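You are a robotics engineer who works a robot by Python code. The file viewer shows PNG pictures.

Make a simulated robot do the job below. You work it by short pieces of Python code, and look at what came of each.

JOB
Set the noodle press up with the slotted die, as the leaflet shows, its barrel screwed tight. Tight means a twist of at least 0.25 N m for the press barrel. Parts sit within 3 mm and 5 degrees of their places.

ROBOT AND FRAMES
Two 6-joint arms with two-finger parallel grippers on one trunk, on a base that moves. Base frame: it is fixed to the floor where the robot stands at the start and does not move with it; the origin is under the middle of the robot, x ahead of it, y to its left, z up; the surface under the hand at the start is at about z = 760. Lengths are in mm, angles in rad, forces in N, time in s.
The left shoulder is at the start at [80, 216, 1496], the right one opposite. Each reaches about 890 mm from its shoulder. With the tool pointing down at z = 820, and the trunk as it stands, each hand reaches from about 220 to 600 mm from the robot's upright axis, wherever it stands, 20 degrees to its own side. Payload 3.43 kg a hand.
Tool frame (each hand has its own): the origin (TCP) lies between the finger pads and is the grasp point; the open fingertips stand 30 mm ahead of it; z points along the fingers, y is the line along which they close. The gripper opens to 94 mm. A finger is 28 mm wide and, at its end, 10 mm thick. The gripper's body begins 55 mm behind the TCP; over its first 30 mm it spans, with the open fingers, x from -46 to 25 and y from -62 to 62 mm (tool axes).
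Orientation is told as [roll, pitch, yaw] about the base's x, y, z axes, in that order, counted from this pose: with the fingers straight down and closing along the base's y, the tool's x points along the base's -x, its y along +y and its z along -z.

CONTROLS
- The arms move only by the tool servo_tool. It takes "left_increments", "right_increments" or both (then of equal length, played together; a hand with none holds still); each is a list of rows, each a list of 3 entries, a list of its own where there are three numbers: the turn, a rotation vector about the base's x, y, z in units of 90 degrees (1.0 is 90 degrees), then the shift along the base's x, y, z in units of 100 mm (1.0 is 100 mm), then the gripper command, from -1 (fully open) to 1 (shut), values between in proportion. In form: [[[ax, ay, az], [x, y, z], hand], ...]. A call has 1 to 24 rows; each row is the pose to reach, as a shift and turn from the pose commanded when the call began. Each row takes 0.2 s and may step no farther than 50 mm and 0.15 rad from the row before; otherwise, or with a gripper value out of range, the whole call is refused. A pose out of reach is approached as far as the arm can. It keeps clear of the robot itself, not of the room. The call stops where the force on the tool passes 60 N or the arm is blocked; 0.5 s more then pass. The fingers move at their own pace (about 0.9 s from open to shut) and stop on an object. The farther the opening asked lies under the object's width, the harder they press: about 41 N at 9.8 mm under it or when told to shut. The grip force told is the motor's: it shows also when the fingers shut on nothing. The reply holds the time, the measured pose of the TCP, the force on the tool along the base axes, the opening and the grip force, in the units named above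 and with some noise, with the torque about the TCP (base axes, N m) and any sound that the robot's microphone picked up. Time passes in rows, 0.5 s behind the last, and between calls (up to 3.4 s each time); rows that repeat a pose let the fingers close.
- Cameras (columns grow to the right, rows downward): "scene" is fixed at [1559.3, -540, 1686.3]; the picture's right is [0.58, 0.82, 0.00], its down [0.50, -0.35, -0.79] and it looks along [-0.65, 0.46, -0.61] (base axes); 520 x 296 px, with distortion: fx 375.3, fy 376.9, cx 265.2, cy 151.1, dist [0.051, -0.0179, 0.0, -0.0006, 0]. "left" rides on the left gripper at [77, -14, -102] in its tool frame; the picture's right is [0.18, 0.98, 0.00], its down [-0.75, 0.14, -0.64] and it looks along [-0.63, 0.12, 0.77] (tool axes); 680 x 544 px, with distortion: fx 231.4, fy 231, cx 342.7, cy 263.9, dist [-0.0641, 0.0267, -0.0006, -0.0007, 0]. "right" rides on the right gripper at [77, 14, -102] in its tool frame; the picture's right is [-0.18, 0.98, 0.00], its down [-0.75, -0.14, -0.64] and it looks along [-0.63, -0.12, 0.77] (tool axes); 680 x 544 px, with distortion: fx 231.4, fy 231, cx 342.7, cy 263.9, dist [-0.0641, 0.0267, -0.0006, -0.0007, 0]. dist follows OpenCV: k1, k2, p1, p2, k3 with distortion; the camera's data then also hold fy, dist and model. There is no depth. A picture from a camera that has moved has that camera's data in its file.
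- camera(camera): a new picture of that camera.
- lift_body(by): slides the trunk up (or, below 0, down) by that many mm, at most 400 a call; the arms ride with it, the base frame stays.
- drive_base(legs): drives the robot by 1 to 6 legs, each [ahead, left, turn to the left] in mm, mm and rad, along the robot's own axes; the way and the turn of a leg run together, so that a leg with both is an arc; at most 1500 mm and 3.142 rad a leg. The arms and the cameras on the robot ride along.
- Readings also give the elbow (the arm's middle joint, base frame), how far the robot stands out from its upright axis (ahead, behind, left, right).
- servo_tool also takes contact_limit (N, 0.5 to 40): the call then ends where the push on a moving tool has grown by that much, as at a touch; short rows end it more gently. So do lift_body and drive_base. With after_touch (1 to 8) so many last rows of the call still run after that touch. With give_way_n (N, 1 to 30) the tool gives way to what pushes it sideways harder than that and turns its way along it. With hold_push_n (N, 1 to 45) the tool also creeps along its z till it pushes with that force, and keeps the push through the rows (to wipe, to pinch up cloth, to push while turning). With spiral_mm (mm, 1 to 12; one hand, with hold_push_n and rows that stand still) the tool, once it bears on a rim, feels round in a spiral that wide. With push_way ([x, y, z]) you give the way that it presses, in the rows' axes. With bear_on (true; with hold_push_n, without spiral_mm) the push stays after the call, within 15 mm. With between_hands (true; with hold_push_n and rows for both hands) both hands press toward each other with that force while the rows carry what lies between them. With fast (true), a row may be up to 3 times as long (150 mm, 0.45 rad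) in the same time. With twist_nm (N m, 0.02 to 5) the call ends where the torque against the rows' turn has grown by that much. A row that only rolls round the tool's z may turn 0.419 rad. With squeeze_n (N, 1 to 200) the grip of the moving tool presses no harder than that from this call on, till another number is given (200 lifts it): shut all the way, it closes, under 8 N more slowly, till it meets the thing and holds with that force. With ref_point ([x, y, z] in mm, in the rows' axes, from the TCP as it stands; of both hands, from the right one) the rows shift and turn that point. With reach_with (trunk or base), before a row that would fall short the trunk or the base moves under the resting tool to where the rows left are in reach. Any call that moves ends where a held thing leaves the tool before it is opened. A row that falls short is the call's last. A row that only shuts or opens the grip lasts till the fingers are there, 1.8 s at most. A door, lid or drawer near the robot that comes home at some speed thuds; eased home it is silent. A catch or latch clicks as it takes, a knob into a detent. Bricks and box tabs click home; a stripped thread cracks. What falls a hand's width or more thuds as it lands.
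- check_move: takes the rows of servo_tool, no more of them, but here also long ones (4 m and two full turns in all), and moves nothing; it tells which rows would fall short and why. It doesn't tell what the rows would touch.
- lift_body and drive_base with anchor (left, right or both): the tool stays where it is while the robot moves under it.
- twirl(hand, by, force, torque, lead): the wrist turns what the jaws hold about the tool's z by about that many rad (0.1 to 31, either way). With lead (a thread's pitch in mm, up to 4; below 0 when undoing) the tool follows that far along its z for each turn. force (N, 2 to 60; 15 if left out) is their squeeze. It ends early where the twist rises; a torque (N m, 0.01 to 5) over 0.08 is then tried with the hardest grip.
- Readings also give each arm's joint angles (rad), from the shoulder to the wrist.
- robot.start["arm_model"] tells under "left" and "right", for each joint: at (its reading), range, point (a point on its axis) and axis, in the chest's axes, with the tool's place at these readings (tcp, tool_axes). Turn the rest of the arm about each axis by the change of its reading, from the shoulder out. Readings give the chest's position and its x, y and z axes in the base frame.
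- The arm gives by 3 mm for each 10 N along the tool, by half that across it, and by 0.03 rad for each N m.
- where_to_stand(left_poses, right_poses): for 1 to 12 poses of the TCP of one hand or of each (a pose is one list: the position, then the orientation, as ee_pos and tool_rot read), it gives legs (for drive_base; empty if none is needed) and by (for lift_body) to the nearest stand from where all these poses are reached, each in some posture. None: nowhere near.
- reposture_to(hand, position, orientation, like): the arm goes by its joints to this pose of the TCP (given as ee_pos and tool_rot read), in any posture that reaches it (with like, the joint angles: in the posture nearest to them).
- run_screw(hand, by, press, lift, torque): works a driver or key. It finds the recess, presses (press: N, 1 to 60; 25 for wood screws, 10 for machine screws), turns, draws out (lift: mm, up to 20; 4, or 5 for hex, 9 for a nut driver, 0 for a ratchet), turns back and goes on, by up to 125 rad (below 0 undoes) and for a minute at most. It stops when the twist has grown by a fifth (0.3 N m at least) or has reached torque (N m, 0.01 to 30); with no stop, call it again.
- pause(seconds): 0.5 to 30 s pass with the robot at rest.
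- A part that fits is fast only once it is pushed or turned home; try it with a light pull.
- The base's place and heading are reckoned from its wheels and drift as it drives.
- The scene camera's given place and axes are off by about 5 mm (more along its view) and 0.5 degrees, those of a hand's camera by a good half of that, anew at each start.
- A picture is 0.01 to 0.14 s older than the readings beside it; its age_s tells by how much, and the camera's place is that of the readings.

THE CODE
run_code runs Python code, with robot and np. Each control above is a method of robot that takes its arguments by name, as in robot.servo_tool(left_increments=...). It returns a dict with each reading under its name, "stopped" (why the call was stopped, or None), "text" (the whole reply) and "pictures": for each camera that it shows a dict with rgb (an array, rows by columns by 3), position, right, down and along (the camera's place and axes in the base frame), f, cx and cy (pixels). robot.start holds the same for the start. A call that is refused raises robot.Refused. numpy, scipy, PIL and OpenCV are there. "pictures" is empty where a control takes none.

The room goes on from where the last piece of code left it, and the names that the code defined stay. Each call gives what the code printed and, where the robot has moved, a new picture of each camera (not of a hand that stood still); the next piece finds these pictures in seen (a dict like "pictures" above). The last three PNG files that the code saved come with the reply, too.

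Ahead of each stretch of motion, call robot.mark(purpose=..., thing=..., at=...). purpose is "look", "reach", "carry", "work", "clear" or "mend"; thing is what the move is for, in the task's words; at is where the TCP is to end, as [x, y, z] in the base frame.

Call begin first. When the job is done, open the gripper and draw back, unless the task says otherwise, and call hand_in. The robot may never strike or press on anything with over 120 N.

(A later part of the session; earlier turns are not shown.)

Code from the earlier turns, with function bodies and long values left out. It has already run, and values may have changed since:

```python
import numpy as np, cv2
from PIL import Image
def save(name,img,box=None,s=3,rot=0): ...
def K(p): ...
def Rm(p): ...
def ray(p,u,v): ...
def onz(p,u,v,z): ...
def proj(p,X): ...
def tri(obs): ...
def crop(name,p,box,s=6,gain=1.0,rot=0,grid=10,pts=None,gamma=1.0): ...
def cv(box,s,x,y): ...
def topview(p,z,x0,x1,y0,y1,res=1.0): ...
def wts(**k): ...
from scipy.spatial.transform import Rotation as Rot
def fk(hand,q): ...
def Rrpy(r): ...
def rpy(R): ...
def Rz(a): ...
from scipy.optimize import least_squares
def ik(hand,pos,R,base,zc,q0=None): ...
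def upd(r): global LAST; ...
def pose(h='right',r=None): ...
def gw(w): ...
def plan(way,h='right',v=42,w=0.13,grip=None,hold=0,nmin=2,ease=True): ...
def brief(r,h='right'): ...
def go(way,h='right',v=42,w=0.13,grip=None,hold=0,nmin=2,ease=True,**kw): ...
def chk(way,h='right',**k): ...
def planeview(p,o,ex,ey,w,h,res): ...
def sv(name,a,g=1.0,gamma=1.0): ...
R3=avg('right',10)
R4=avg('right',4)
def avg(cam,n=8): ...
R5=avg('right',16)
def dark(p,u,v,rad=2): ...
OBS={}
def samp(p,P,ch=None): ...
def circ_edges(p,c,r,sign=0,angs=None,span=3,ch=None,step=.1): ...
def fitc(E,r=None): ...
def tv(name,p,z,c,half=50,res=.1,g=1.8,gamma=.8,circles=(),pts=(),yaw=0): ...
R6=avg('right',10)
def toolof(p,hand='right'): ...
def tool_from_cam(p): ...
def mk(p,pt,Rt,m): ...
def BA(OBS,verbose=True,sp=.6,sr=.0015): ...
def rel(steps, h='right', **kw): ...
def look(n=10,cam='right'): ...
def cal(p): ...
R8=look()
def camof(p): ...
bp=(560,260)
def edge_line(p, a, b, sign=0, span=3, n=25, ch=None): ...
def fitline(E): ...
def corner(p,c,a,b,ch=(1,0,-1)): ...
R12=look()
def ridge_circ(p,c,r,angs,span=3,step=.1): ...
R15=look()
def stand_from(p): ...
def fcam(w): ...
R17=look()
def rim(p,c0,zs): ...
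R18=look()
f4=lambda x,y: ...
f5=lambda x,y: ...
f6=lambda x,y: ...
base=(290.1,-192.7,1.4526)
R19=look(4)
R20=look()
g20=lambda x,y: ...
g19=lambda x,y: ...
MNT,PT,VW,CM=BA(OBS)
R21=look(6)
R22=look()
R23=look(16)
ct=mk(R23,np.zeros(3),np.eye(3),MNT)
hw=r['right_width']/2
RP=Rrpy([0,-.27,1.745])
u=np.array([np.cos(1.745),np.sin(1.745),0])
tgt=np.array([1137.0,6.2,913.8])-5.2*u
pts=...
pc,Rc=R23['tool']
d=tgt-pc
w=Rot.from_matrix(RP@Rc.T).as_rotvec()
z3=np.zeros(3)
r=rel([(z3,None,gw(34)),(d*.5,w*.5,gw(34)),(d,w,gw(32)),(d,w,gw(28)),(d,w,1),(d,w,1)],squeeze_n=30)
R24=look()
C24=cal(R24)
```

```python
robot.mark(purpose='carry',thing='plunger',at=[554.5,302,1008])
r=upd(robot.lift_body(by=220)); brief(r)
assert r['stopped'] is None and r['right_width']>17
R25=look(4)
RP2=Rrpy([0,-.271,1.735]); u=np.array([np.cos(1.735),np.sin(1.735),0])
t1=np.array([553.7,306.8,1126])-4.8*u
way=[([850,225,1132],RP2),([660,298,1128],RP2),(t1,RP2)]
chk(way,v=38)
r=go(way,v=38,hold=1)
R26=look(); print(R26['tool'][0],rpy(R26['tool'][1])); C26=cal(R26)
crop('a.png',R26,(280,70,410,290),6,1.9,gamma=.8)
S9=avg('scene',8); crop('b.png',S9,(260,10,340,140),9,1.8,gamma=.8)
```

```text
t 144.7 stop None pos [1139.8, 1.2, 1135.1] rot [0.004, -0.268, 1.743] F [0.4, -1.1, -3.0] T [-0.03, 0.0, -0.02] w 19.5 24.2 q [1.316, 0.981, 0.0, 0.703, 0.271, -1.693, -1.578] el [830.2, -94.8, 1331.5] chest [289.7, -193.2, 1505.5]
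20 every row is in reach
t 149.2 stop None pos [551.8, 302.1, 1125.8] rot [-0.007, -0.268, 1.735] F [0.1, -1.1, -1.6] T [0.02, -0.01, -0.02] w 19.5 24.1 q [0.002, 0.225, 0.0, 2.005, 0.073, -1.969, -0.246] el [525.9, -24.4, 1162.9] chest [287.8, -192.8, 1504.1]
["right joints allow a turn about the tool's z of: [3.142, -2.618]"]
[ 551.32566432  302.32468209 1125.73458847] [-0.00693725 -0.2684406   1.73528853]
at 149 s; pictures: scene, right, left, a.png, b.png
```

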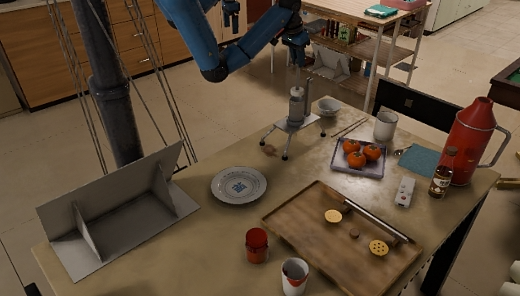

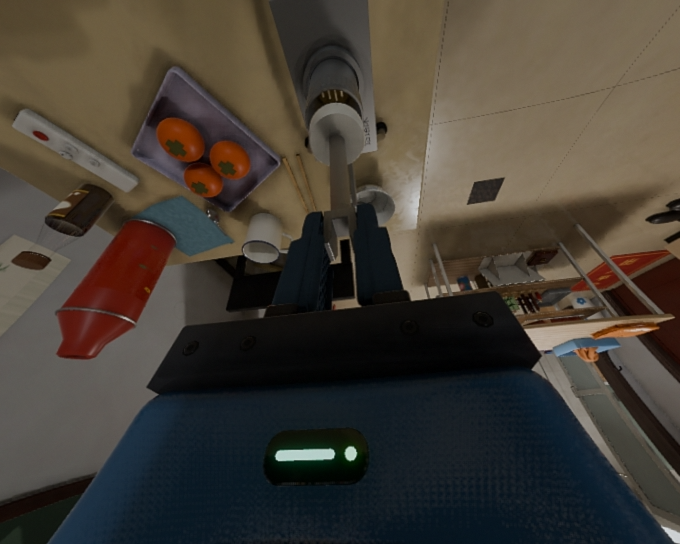

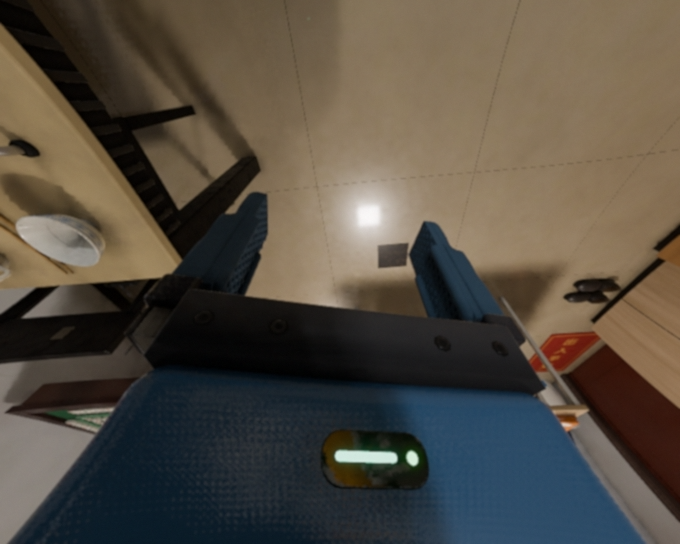

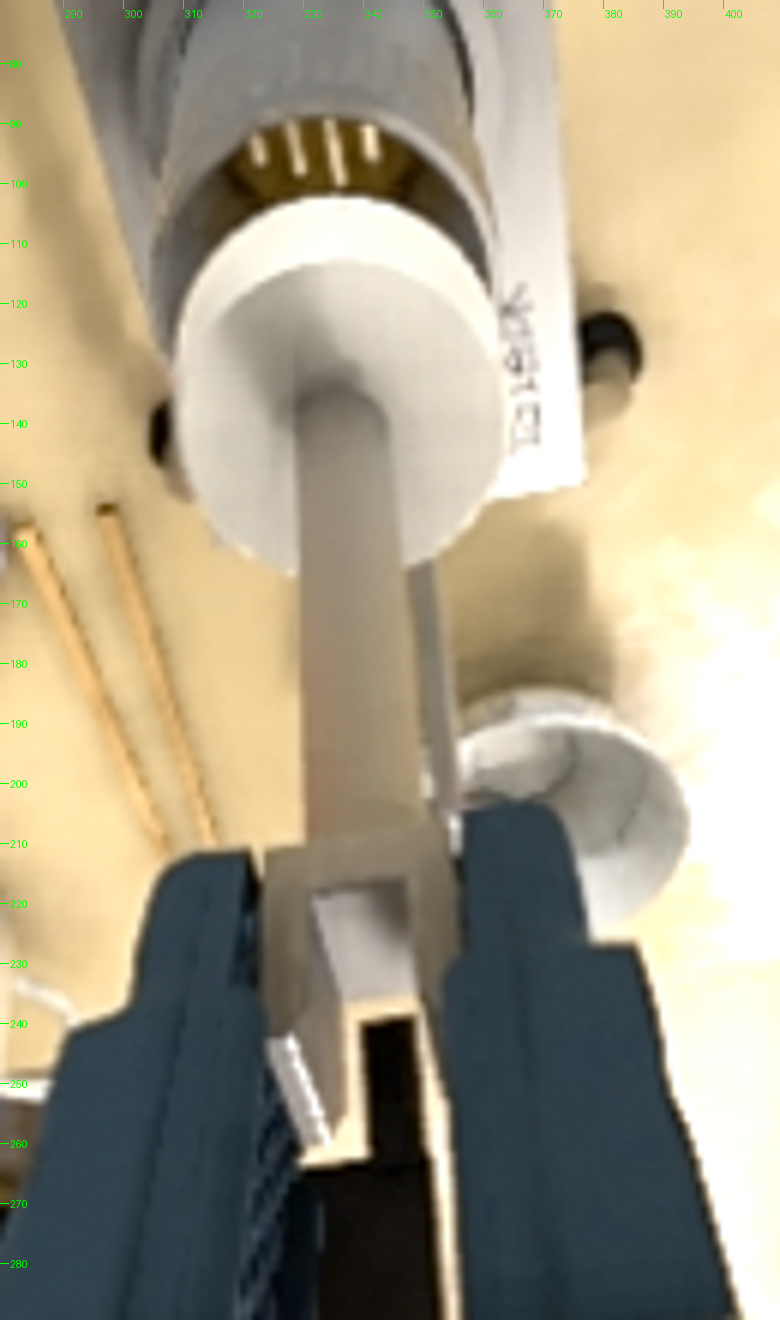

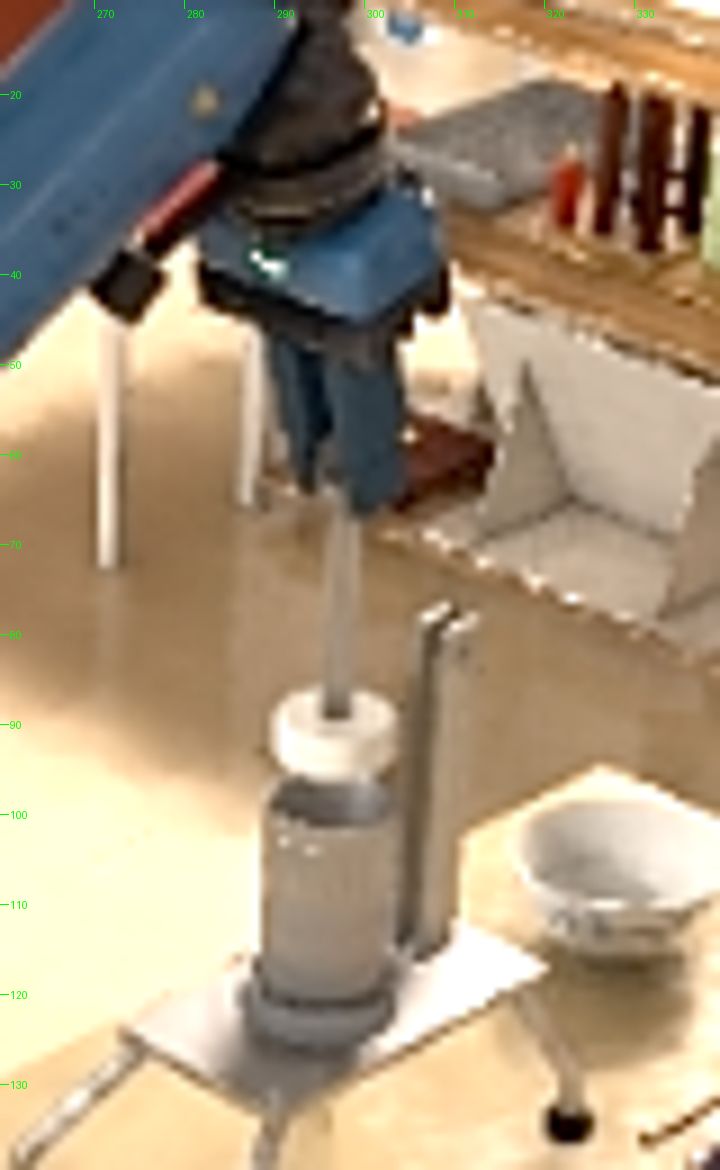

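```python
def fitc(E,r=None,c0=None):
    c0=E.mean(0) if c0 is None else np.array(c0,float); x0=[c0[0],c0[1],np.linalg.norm(E[:,:2]-c0[:2],axis=1).mean()]
    s=least_squares(lambda x:np.linalg.norm(E[:,:2]-x[:2],axis=1)-(x[2] if r is None else r),x0,loss='soft_l1',f_scale=.2)
    return s.x,np.median(np.abs(s.fun))
def ringfit(C,c,r,sign,angs,ch=None,span=2.5,fix=None):
    c=np.array(c,float)
    for it in range(3):
        E=circ_edges(C,c,r,sign,span=span,angs=angs,ch=ch); x,e=fitc(E,fix,c); c[:2]=x[:2]; 
        if fix is None: r=x[2]
    return x.round(2),round(e,2)
for z in (783,785): print('tray head',z,ringfit(C24,[1137.3,6,z],24.5,-1,np.r_[np.arange(20,75,4),np.arange(125,190,4),np.arange(240,320,4)],ch=[0,0,1]))
print('head top',ringfit(C26,[551,306.5,995.3],24.5,1,np.arange(215,335,3),ch=[0,0,1]))
print('head bottom',ringfit(C26,[551,306.5,972.3],24.5,-1,np.arange(215,335,3),ch=[0,0,1]))
print('rim inner',ringfit(C26,[553.7,307,955.5],27,1,np.arange(215,335,3),ch=[0,0,1]))
tv('a.png',C26,955.5,[553.7,307],45,.09,g=1.7,circles=[(553.7,307,27),(553.7,307,29)])
tv('b.png',C26,995.3,[551,306.5],45,.09,g=1.7,circles=[(551,306.5,24.7)])
tv('c.png',C26,972.3,[551,306.5],45,.09,g=1.7,circles=[(551,306.5,24.7)])
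```

```text
tray head 783 (array([1137.98,    5.93,   25.56]), np.float64(0.24))
tray head 785 (array([1138.01,    4.92,   25.32]), np.float64(0.24))
head top (array([551.3 , 306.63,  23.73]), np.float64(0.09))
head bottom (array([551.41, 309.33,  26.15]), np.float64(0.05))
rim inner (array([552.87, 305.04,  26.71]), np.float64(0.16))
at 149 s; pictures: a.png, b.png, c.png
```

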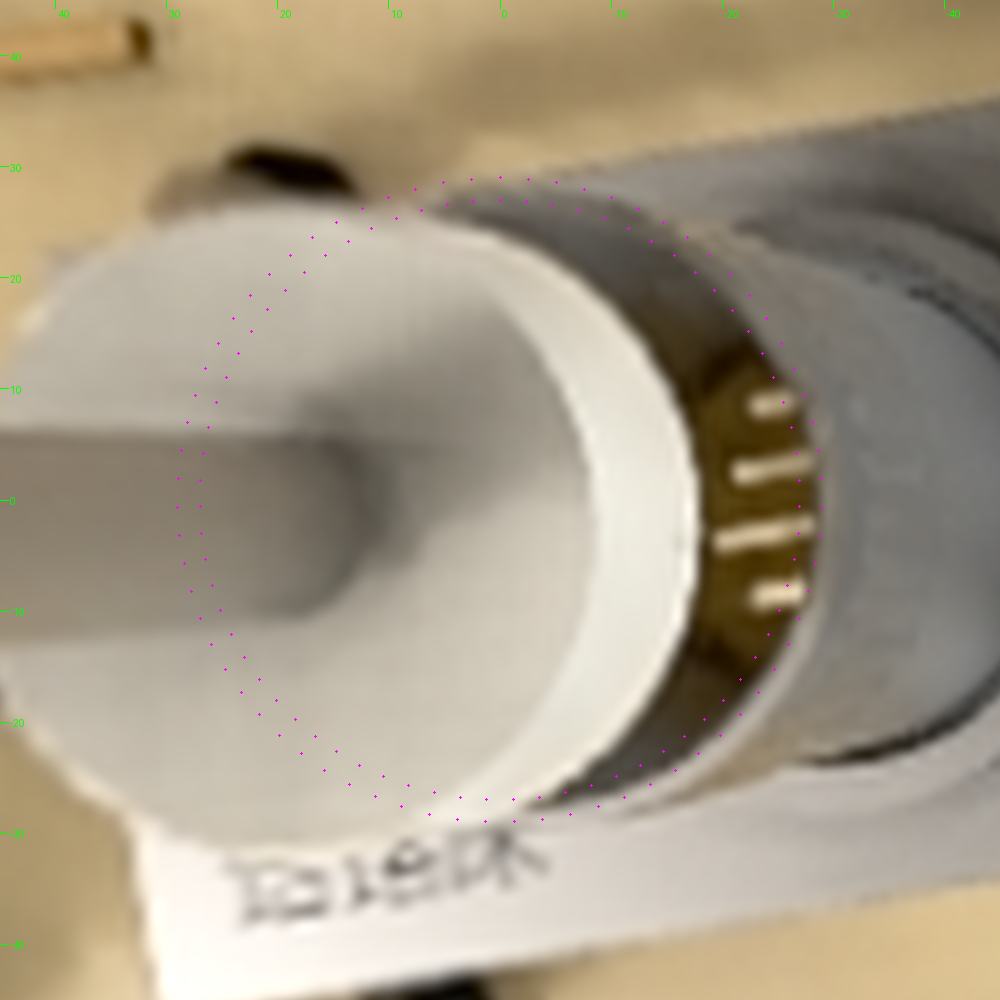

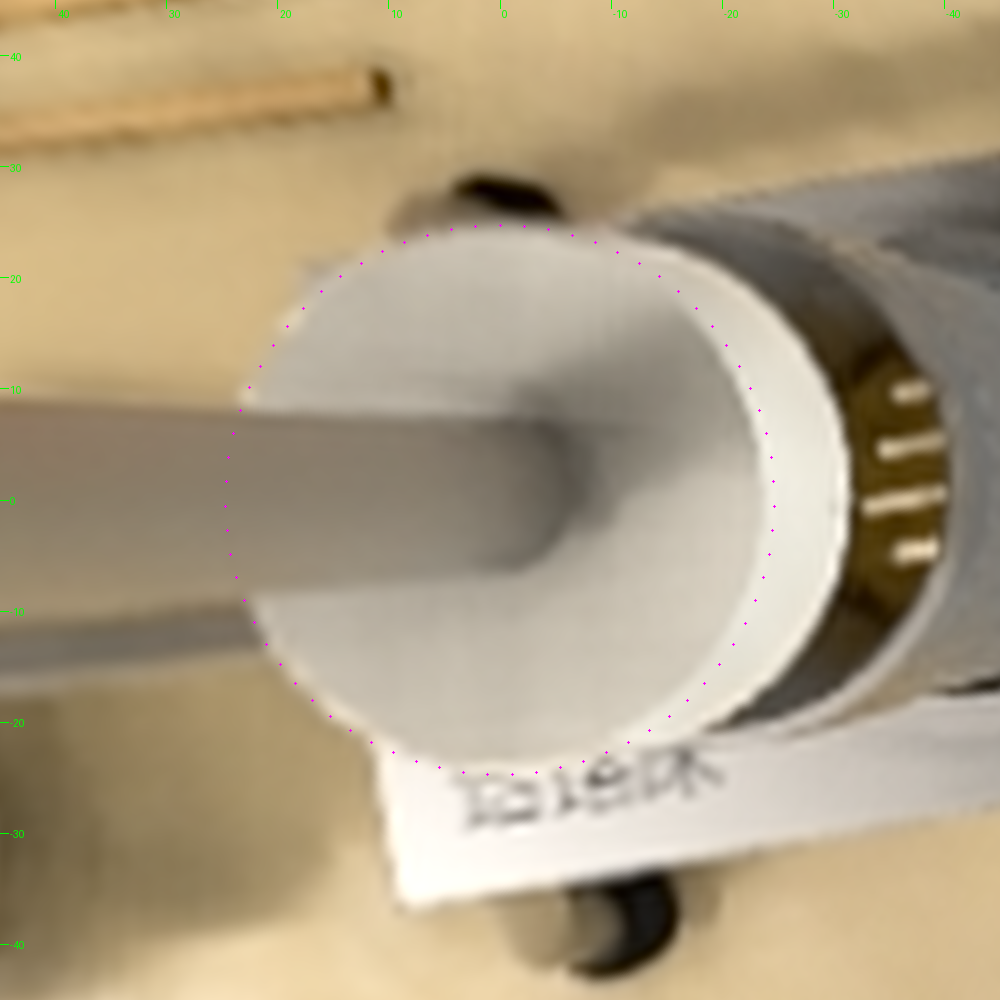

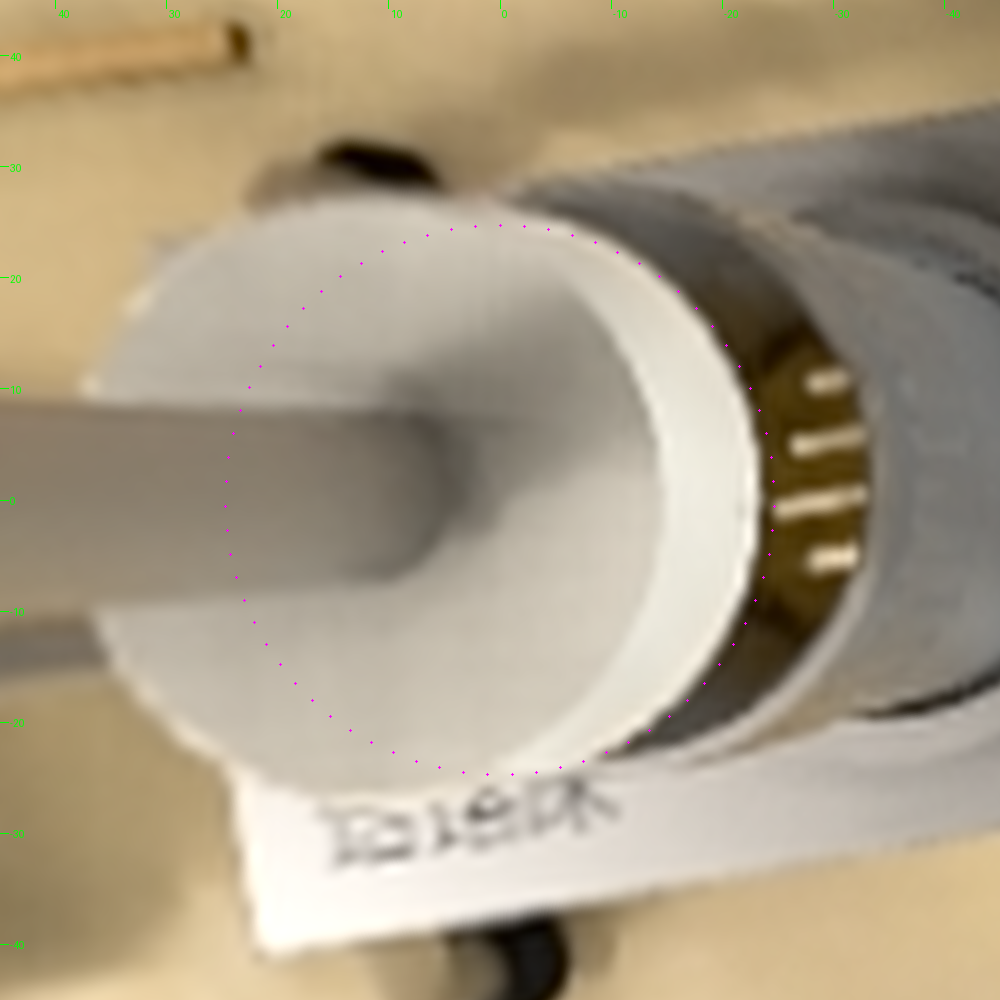

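```python
dx,dy=2.3,-1.3; w=np.array([.001,.006,0])
zs=[-4,-9,-13,-16,-19,-23,-30,-40,-52,-66,-80,-94,-104,-110,-113,-115,-116.5,-118,-119.5,-121,-122.5]
st=[([dx*min(1,.6+.4*i),dy*min(1,.6+.4*i),z],w*min(1,.6+.4*i),1) for i,z in enumerate(zs)]
r=rel(st,contact_limit=5)
R27=look(); print(R27['tool'][0],rpy(R27['tool'][1])); C27=cal(R27)
crop('a.png',R27,(260,70,430,310),5,1.9,gamma=.8)
S10=avg('scene',8); crop('b.png',S10,(260,30,340,140),9,1.8,gamma=.8)
```

```text
t 155.5 stop None pos [555.1, 303.1, 1005.3] rot [0.0, -0.273, 1.733] F [0.3, 0.2, 0.7] T [-0.1, 0.0, 0.01] w 19.5 24.4 q [0.014, 0.105, 0.0, 1.758, 0.079, -1.599, -0.283] el [523.8, -67.0, 1146.2] chest [287.6, -193.0, 1504.2]
["right joints allow a turn about the tool's z of: [3.142, -2.618]"]
[ 554.95938845  302.83244043 1004.9499359 ] [-6.23406197e-04 -2.73445013e-01  1.73331309e+00]
at 156 s; pictures: scene, right, a.png, b.png
```

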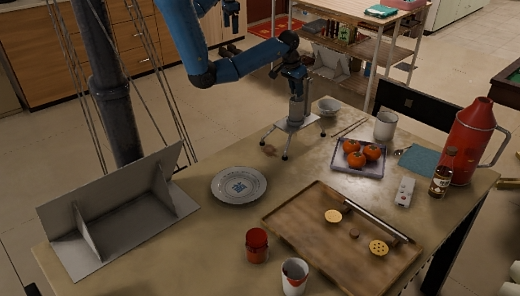

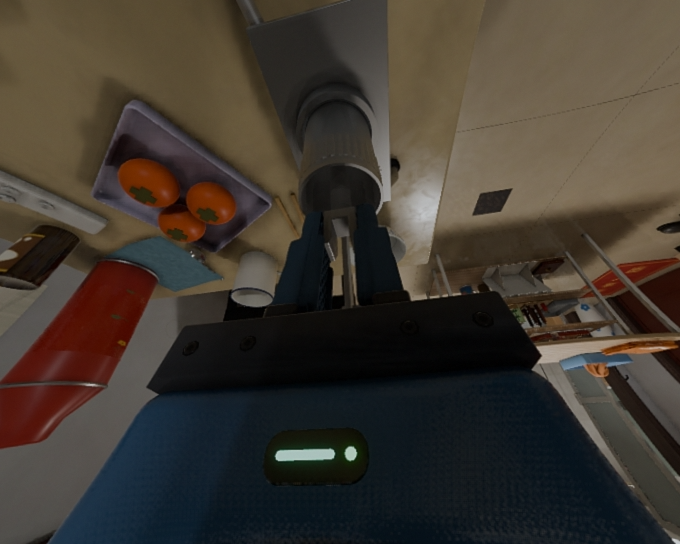

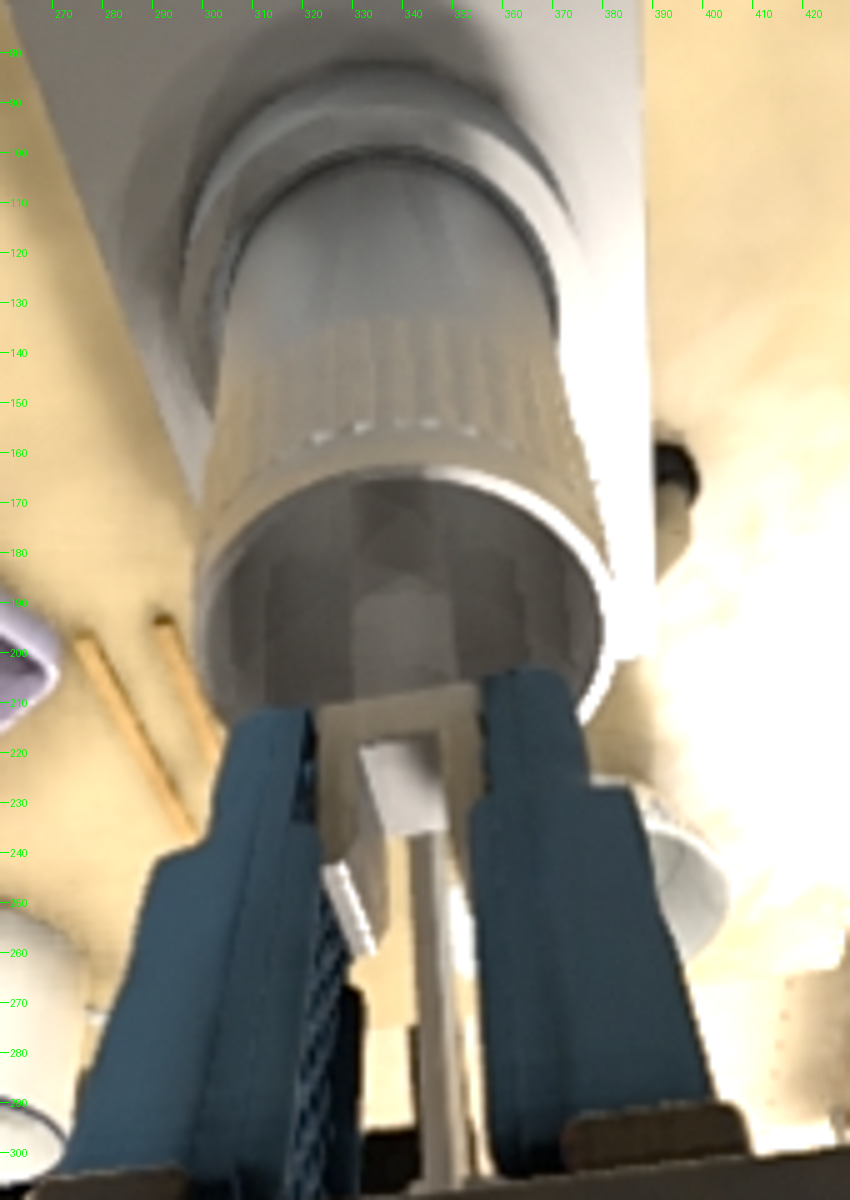

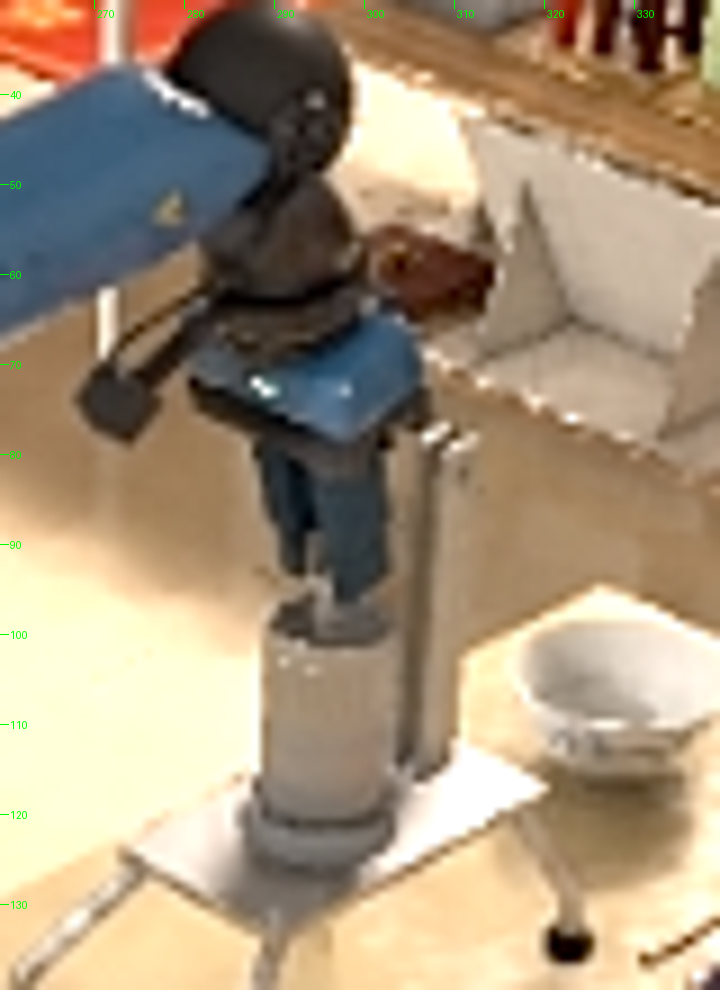

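```python
robot.mark(purpose='work',thing='plunger',at=[555,303,1004])
r=rel([([0,0,-z],None,1) for z in (.7,1.4,2.1,2.8,3.5,4.2)],contact_limit=5)
R28=look(); print(R28['tool'][0],rpy(R28['tool'][1]))
```

```text
t 156.8 stop stopped in row 4 (right hand): the force on the tool changed by as much as was asked; the commanded pose now lies on the row's line, as far along as the tool got pos [555.3, 303.4, 1005.3] rot [0.0, -0.273, 1.733] F [0.4, 0.4, -1.5] T [-0.05, 0.01, -0.01] w 19.5 23.9 q [0.014, 0.105, 0.0, 1.758, 0.079, -1.599, -0.283] el [520.7, -67.4, 1146.6] chest [287.7, -192.8, 1504.1]
["right joints allow a turn about the tool's z of: [3.142, -2.618]", "stopped in row 4 (right hand): the force on the tool changed by as much as was asked; the commanded pose now lies on the row's line, as far along as the tool got"]
[ 555.15117016  303.08693114 1004.95617722] [-3.84521565e-04 -2.73538241e-01  1.73314648e+00]
at 157 s; pictures: scene
```

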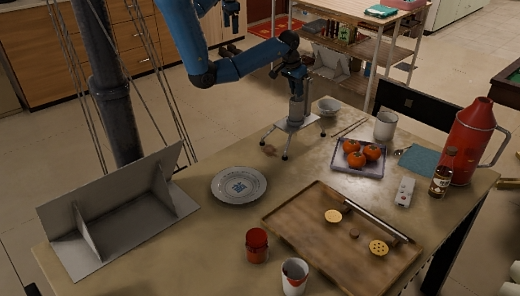

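```python
C3,C4,C5,C6,C19,C20=[camof(p) for p in (R3,R4,R5,R6,R19,R20)]; C25=cal(R25); C21=cal(R21)
def rectview(C,z,o,yaw,L,W,res=.2):
    ex=Rz(yaw)@np.array([1.,0,0]); ey=Rz(yaw)@np.array([0,-1.,0]); o=np.array([o[0],o[1],z])-ey*W/2
    return planeview(C,o,ex,ey,L,W,res)
from PIL import ImageDraw
def stack(name,ims,res,g=1.9):
    a=np.vstack(ims); im=Image.fromarray(np.clip((np.clip(a,0,255)/255)**.8*g*255,0,255).astype(np.uint8)); d=ImageDraw.Draw(im)
    h=ims[0].shape[0]
    for i in range(len(ims)):
        for t in range(0,int(a.shape[1]*res),10):
            d.line([t/res,i*h,t/res,i*h+6],fill=(0,255,0)); d.text((t/res+2,i*h+6),str(t),fill=(0,255,0))
            d.ellipse([t/res-1,i*h+h/2-1,t/res+1,i*h+h/2+1],fill=(255,0,255))
    im.save(name)
o=np.array([860,190.])
stack('a.png',[rectview(C,794,o,.147,360,50,.22) for C in (C3,C4,C5,C19,C25)],.22)
crop('b.png',R25,(290,150,500,240),7,2,gamma=.8)
crop('c.png',R19,(300,170,470,240),9,2,gamma=.8)
```

```text
at 157 s; pictures: a.png, b.png, c.png
```

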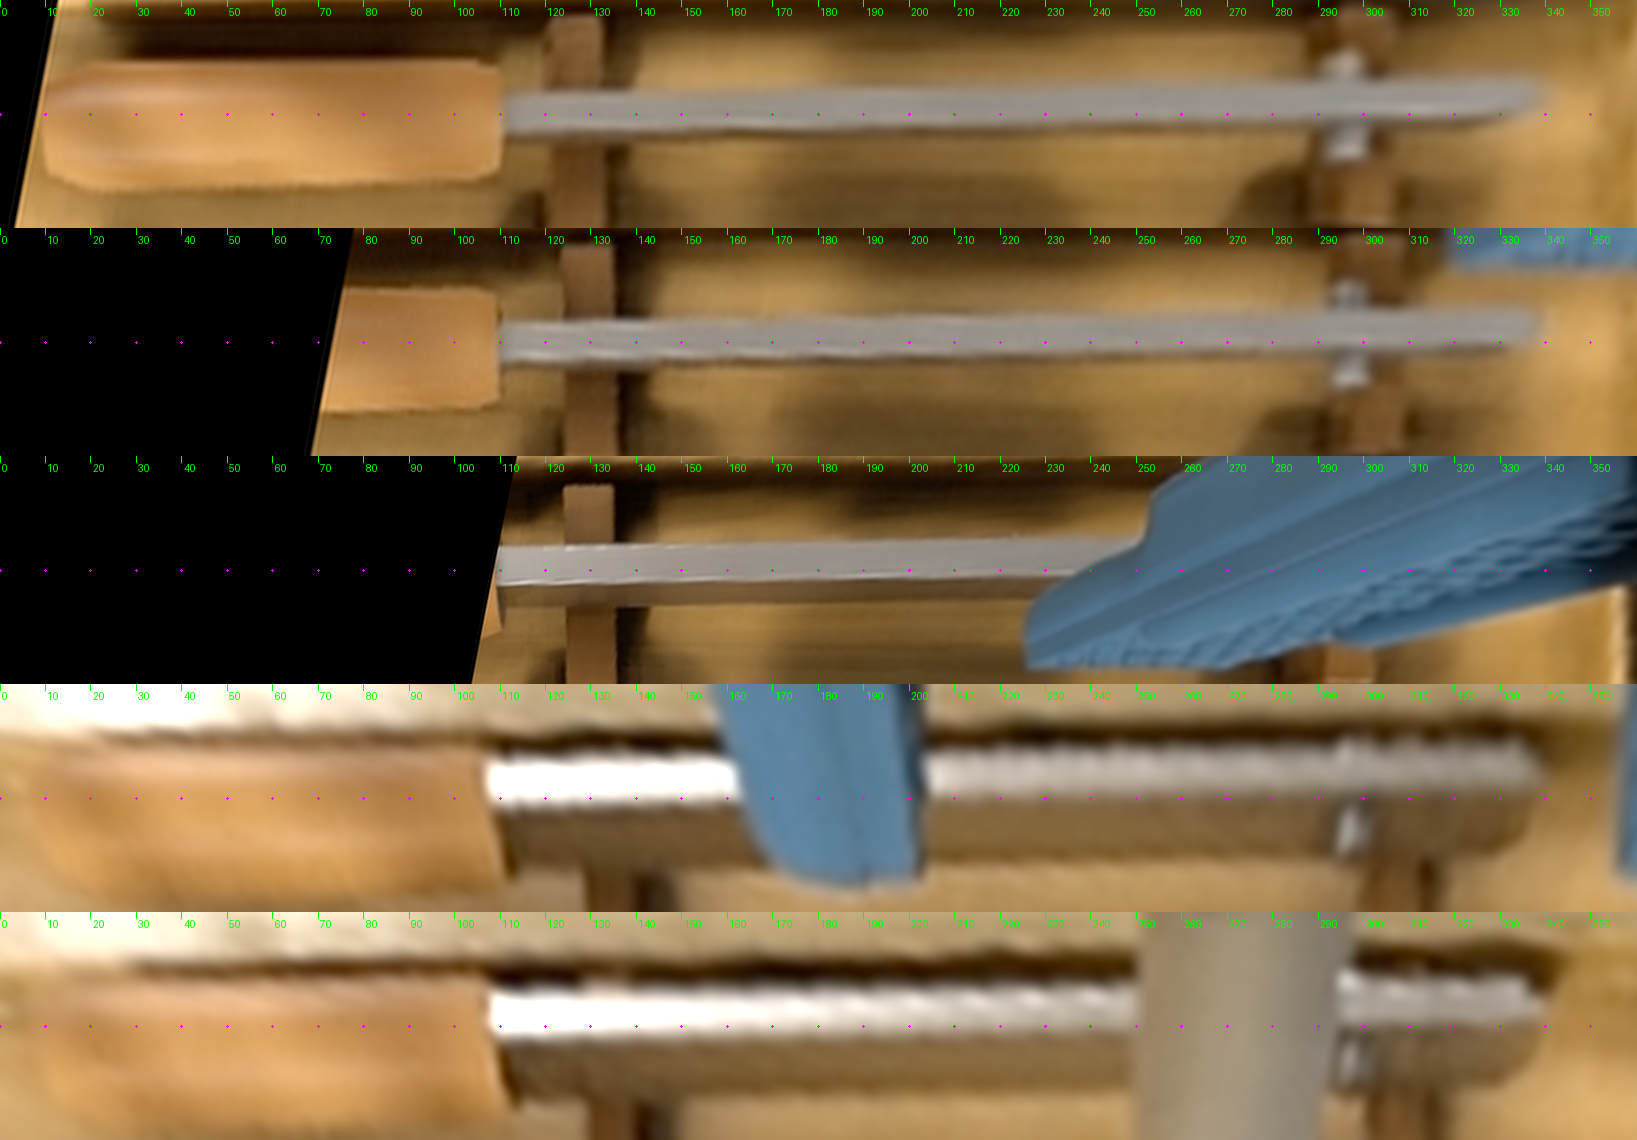

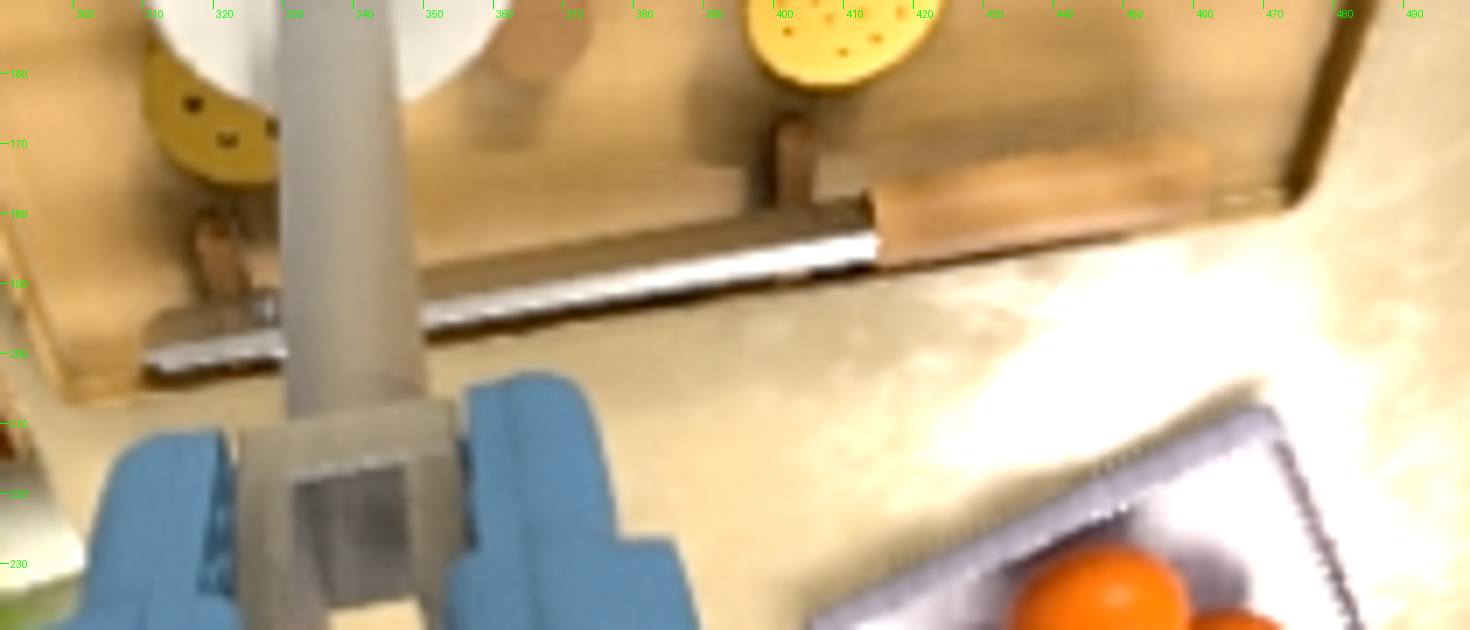

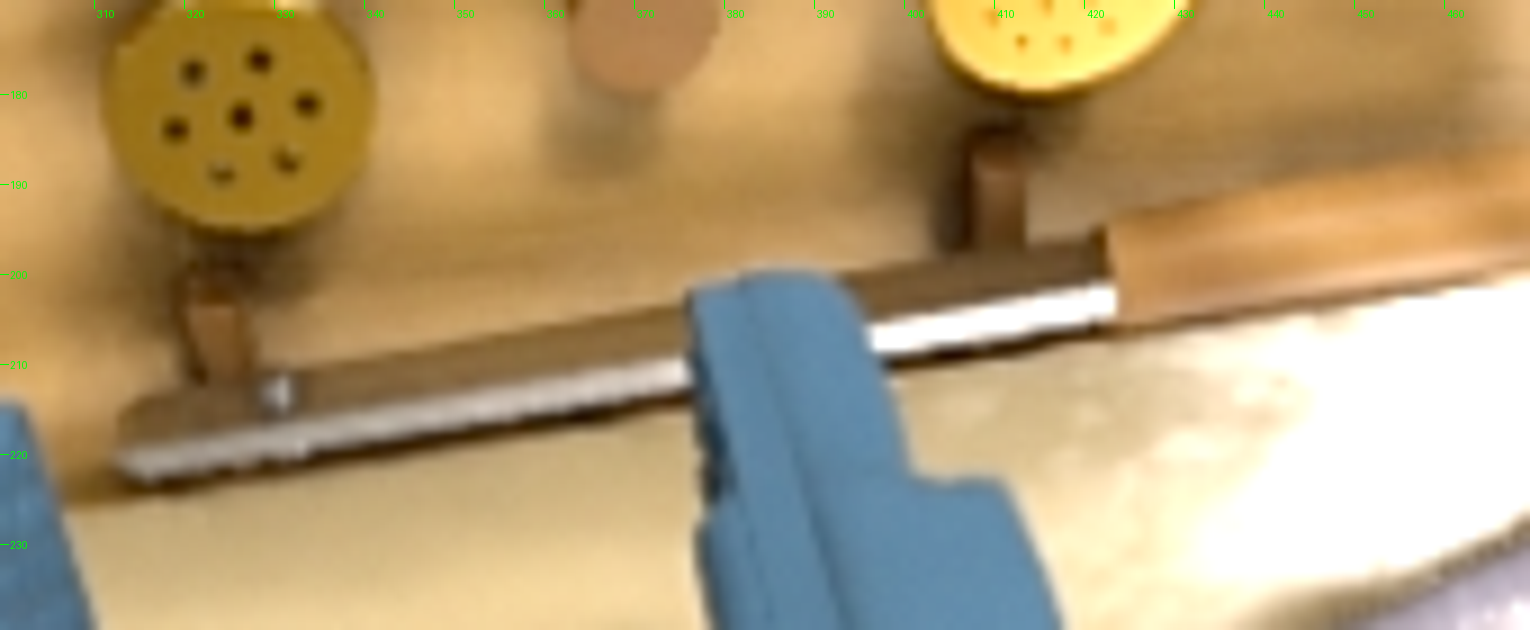

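```python
robot.mark(purpose='clear',thing='plunger',at=[558,285,1050])
d=np.array([3,-18,45.])
r=rel([(z3,None,gw(34)),(z3,None,gw(40)),(d*.15,None,gw(50)),(d*.55,None,gw(56)),(d*.9,None,gw(56)),(d,None,gw(56))])
R29=look(); print(R29['tool'][0],rpy(R29['tool'][1])); C29=cal(R29)
crop('a.png',R29,(280,130,410,320),7,1.9,gamma=.8)
S11=avg('scene',8); crop('b.png',S11,(260,30,340,140),9,1.8,gamma=.8)
```

```text
t 158.8 stop None pos [556.9, 282.2, 1050.1] rot [-0.002, -0.273, 1.733] F [-0.4, -0.3, -0.8] T [0.0, -0.01, 0.01] w 56.6 0.1 q [0.028, 0.086, 0.0, 1.923, 0.082, -1.747, -0.283] el [522.3, -72.7, 1146.5] chest [287.5, -193.0, 1504.1]
["right joints allow a turn about the tool's z of: [3.142, -2.618]"]
[ 557.52894268  282.78176315 1050.03196887] [-0.00188038 -0.27274297  1.73346166]
at 159 s; pictures: scene, right, a.png, b.png
```

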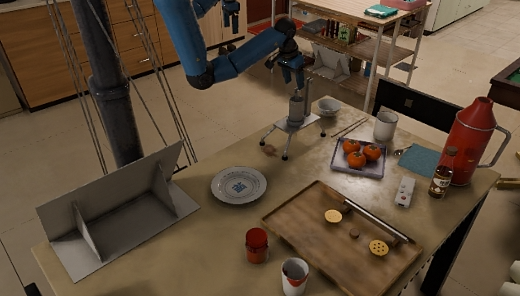

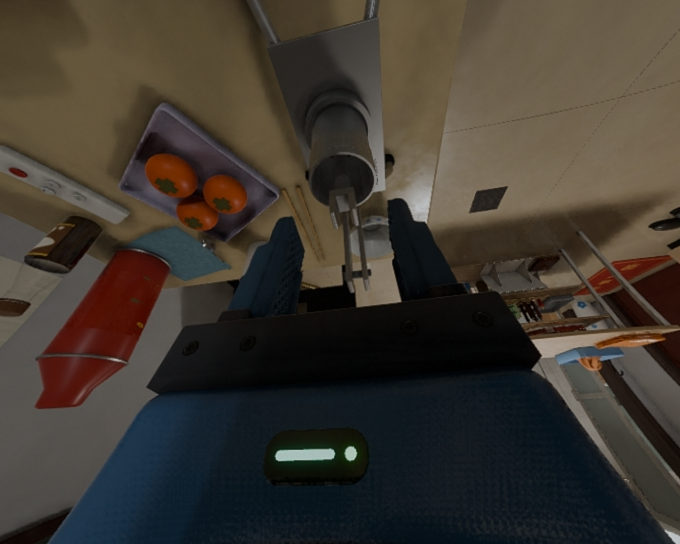

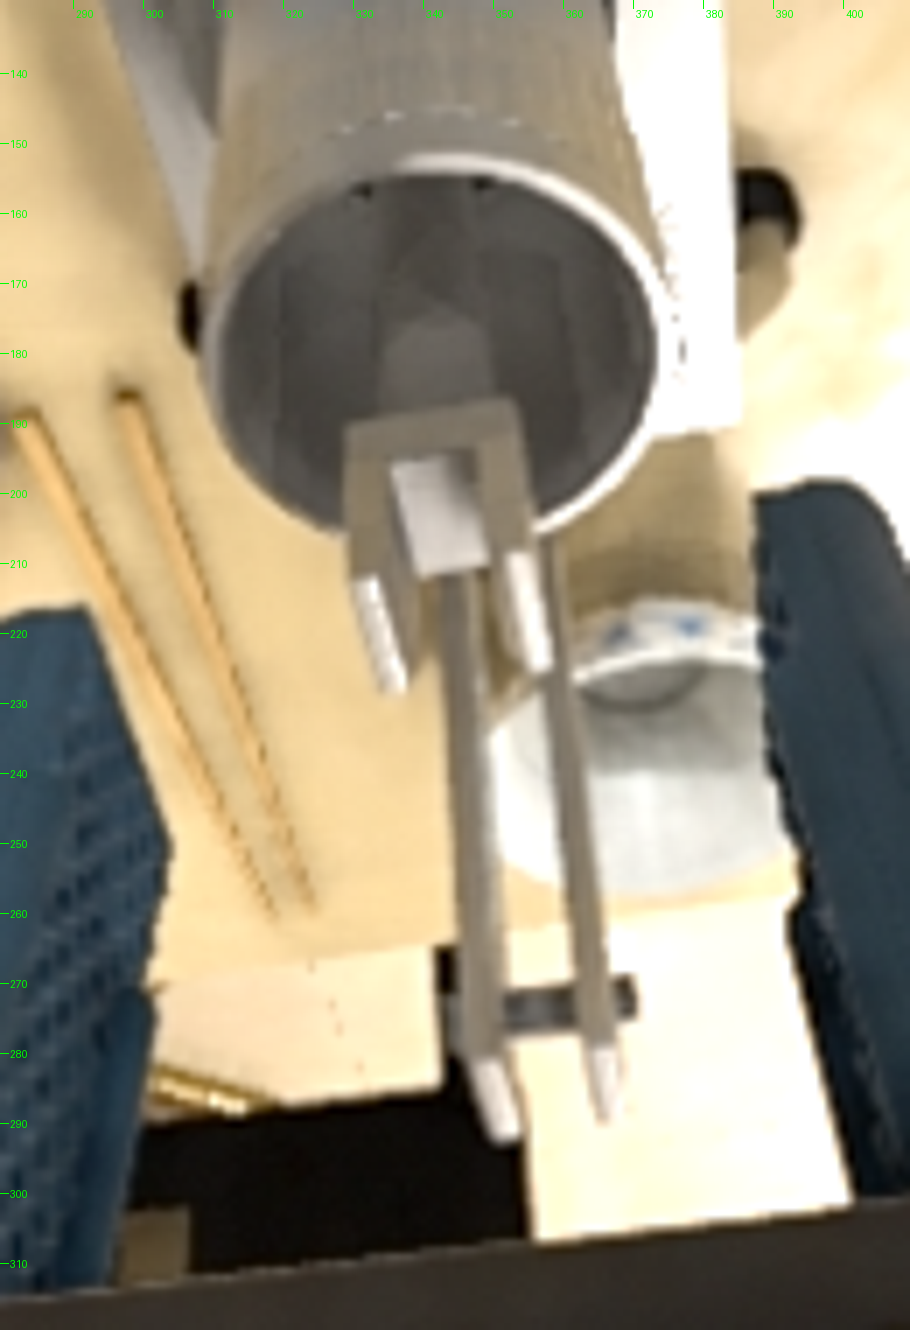

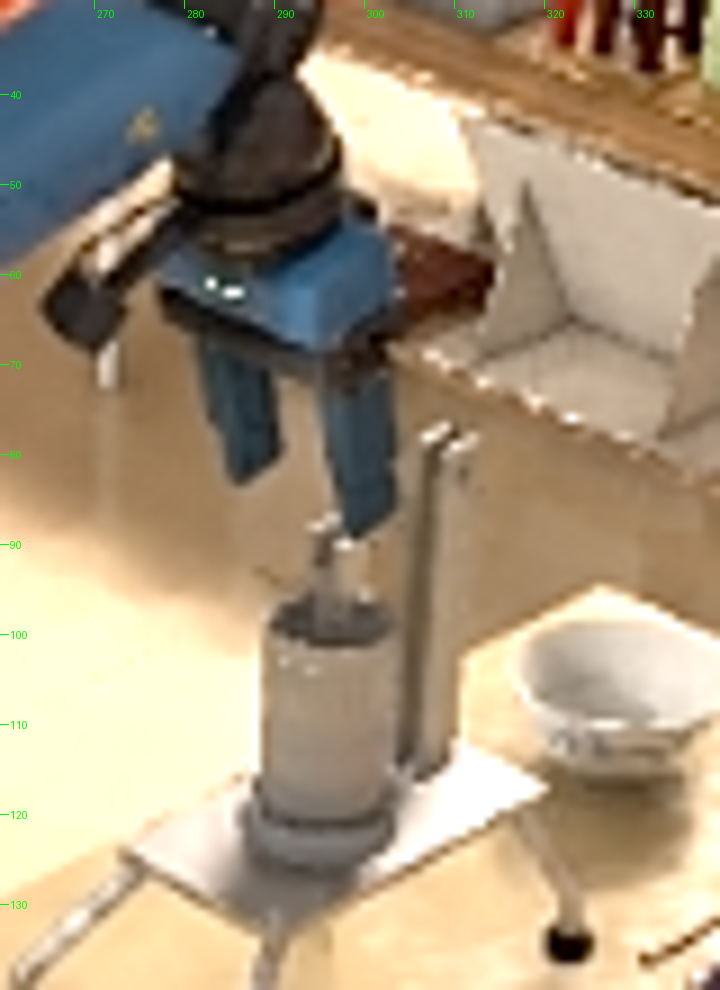

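```python
q29=lambda x,y:(R29,*cv((280,130),7,x,y)); q17=lambda x,y:(R17,*cv((270,0),6,x,y)); q8=lambda x,y:(R8,*cv(bp,9,x,y))
OBS['+near']=[q29(485,1060),q17(828,1090),q8(735,622)]
OBS['+far']=[q29(507,1142),q17(1066,293),q8(675,808)]
OBS['-near']=[q29(603,1045),q17(435,1025)]
OBS['-far']=[q29(608,1122),q17(543,185),q8(1045,752)]
OBS['pD']=[q17(130,121),q29(741,427),(R26,*cv((280,70),6,587,484))]
for p in (R29,R18,R12,R15):
    C=cal(p); a=proj(C,PT['pA'])[0]; c=proj(C,PT['pC'])[0]; b=proj(C,PT['pB'])[0]; dd=proj(C,PT['pB']+PT['pC']-PT['pA'])[0]
    A=corner(p,a,a+(c-a)*.45,a+(b-a)*.25); Cc=corner(p,c,c+(a-c)*.55,c+(dd-c)*.25); print((A-a).round(1),(Cc-c).round(1))
    OBS['pA'].append((p,*A)); OBS['pC'].append((p,*Cc))
MNT,PT,VW,CM=BA(OBS)
for k in ('+near','+far','-near','-far','pA','pB','pC','pD'): print(k,PT[k].round(1),[ (proj(camof(o[0]),PT[k])[0]-o[1:]).round(1).tolist() for o in OBS[k]])
C29=camof(R29); C17=camof(R17); C8=camof(R8)
print('fork top',[onz(C29,*q29(*q)[1:],997.8).round(1) for q in [(367,577),(397,692),(517,553),(541,671)]])
print('fork floor',[onz(C29,*q29(*q)[1:],979.4).round(1) for q in [(392,463),(420,577),(480,452),(490,568)]])
print('rim',ringfit(C29,[553.7,306.5,955],27,1,np.r_[np.arange(0,360,4)],ch=[0,0,1]))
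```

```text
[-0.7 -2.1] [ 0.2 -1.6]
[-1.1 -0.7] [-0.4 -0.9]
[-0.5  0.7] [-1.4  0.6]
[-0.5 -0.8] [-0.2 -1.1]
mount [0.0014 0.     0.0047] [-2.25  0.31  4.05] sd [0.0015 0.0016 0.0014] [0.42 0.25 0.64] fing [ 0.87 13.51 30.  ] rms 0.65
 view 0 [1075.8  147.7  890.2] [ 0.2 -0.4  0.4] [-0.0008  0.0004  0.0008]
 view 1 [1009.5  124.2 1086. ] [ 0.3 -0.1 -0.2] [-0.0002 -0.0003  0.0003]
 view 2 [1074.8  148.1 1084.8] [0.1 0.  0.8] [ 0.0004 -0.0013 -0.0004]
 view 3 [1075.4  148.7  814.7] [-0.1  0.3  0.1] [ 0.      0.0001 -0.0005]
 view 4 [1077.3  148.7  808.1] [-0.1  0.1 -0. ] [-0.      0.0001  0.0002]
 view 5 [1133.8    7.5 1088.8] [-0.3 -0.4 -0.3] [-0.0001 -0.0006 -0.0005]
 view 6 [1133.3    7.5  964.6] [ 0.4  0.5 -0.6] [-0.0008  0.0005  0.    ]
 view 7 [1019.8    5.7  925.7] [-0.3 -0.1 -0.1] [-0.0002  0.0002  0.0003]
 view 8 [1020.9    5.2  879.5] [-0.2  0.1  0. ] [0.0001 0.0001 0.0001]
 view 9 [687.1 279.5 988.2] [ 0.4 -1.1  0.1] [-0.001  -0.0002 -0.0001]
 view 10 [549.5 304.2 952.3] [ 0.   0.5 -0.1] [ 0.     -0.     -0.0005]
 view 11 [555.7 304.6 898.2] [ 0.4 -0.2  0.1] [-0.0001 -0.0001  0.0015]
 view 12 [ 557.6  283.1 1049.8] [ 0.   0.3 -0.3] [0.0005 0.     0.0017]
 view 13 [553.5 306.6 971.6] [-0.2  0.2 -0.3] [0.0003 0.0003 0.0002]
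 view 14 [553.3 306.4 896.7] [-0.3 -0.5  0.1] [-0.0002  0.0001 -0.0007]
 view 15 [ 552.8  304.9 1001.1] [-0.1  0.3  0. ] [ 0.0003  0.     -0.0002]
 view 16 [553.7 306.7 972.5] [-0.7 -0.3  0.1] [ 0.0002  0.0002 -0.0005]
 view 17 [ 551.8  302.9 1125.9] [0.4 0.5 0.2] [ 0.001  -0.0007 -0.0004]
+near [ 551.7  365.7 1016.9] [[-0.6, -0.3], [-0.3, -0.0], [-0.1, 0.8]]
+far [ 547.4  388.9 1017.1] [[0.4, -0.3], [0.1, 0.0], [0.1, -0.2]]
-near [ 536.4  363.4 1017.2] [[-0.5, 0.1], [-0.1, -0.0]]
-far [ 532.4  386.4 1016.9] [[1.2, 0.6], [0.1, 0.0], [0.0, -0.3]]
pA [616.3 236.1 848.5] [[-0.3, -0.6], [-0.1, -0.0], [0.0, 0.2], [0.1, 0.3], [0.2, 0.0], [-0.0, -0.1], [-0.0, -0.0]]
pB [586.8 414.1 848.1] [[0.0, 0.1], [-0.0, -0.1]]
pC [517.5 219.6 847.4] [[0.1, 0.1], [-0.1, -0.2], [0.1, 0.1], [-0.1, -0.1], [-0.1, -0.0], [0.1, 0.1], [0.0, 0.1]]
pD [487.8 397.2 850.1] [[-0.1, 0.0], [0.0, -0.1], [-0.2, 0.2]]
fork top [array([562.9, 299.4, 997.8]), array([560.4, 316.7, 997.8]), array([547.4, 296.9, 997.8]), array([544.3, 314.2, 997.8])]
fork floor [array([559.8, 299.6, 979.4]), array([557.1, 316.6, 979.4]), array([550.1, 298.6, 979.4]), array([548.8, 315.6, 979.4])]
rim (array([554.17, 307.01,  27.34]), np.float64(0.54))
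at 159 s; pictures: none, as the robot has not moved
```

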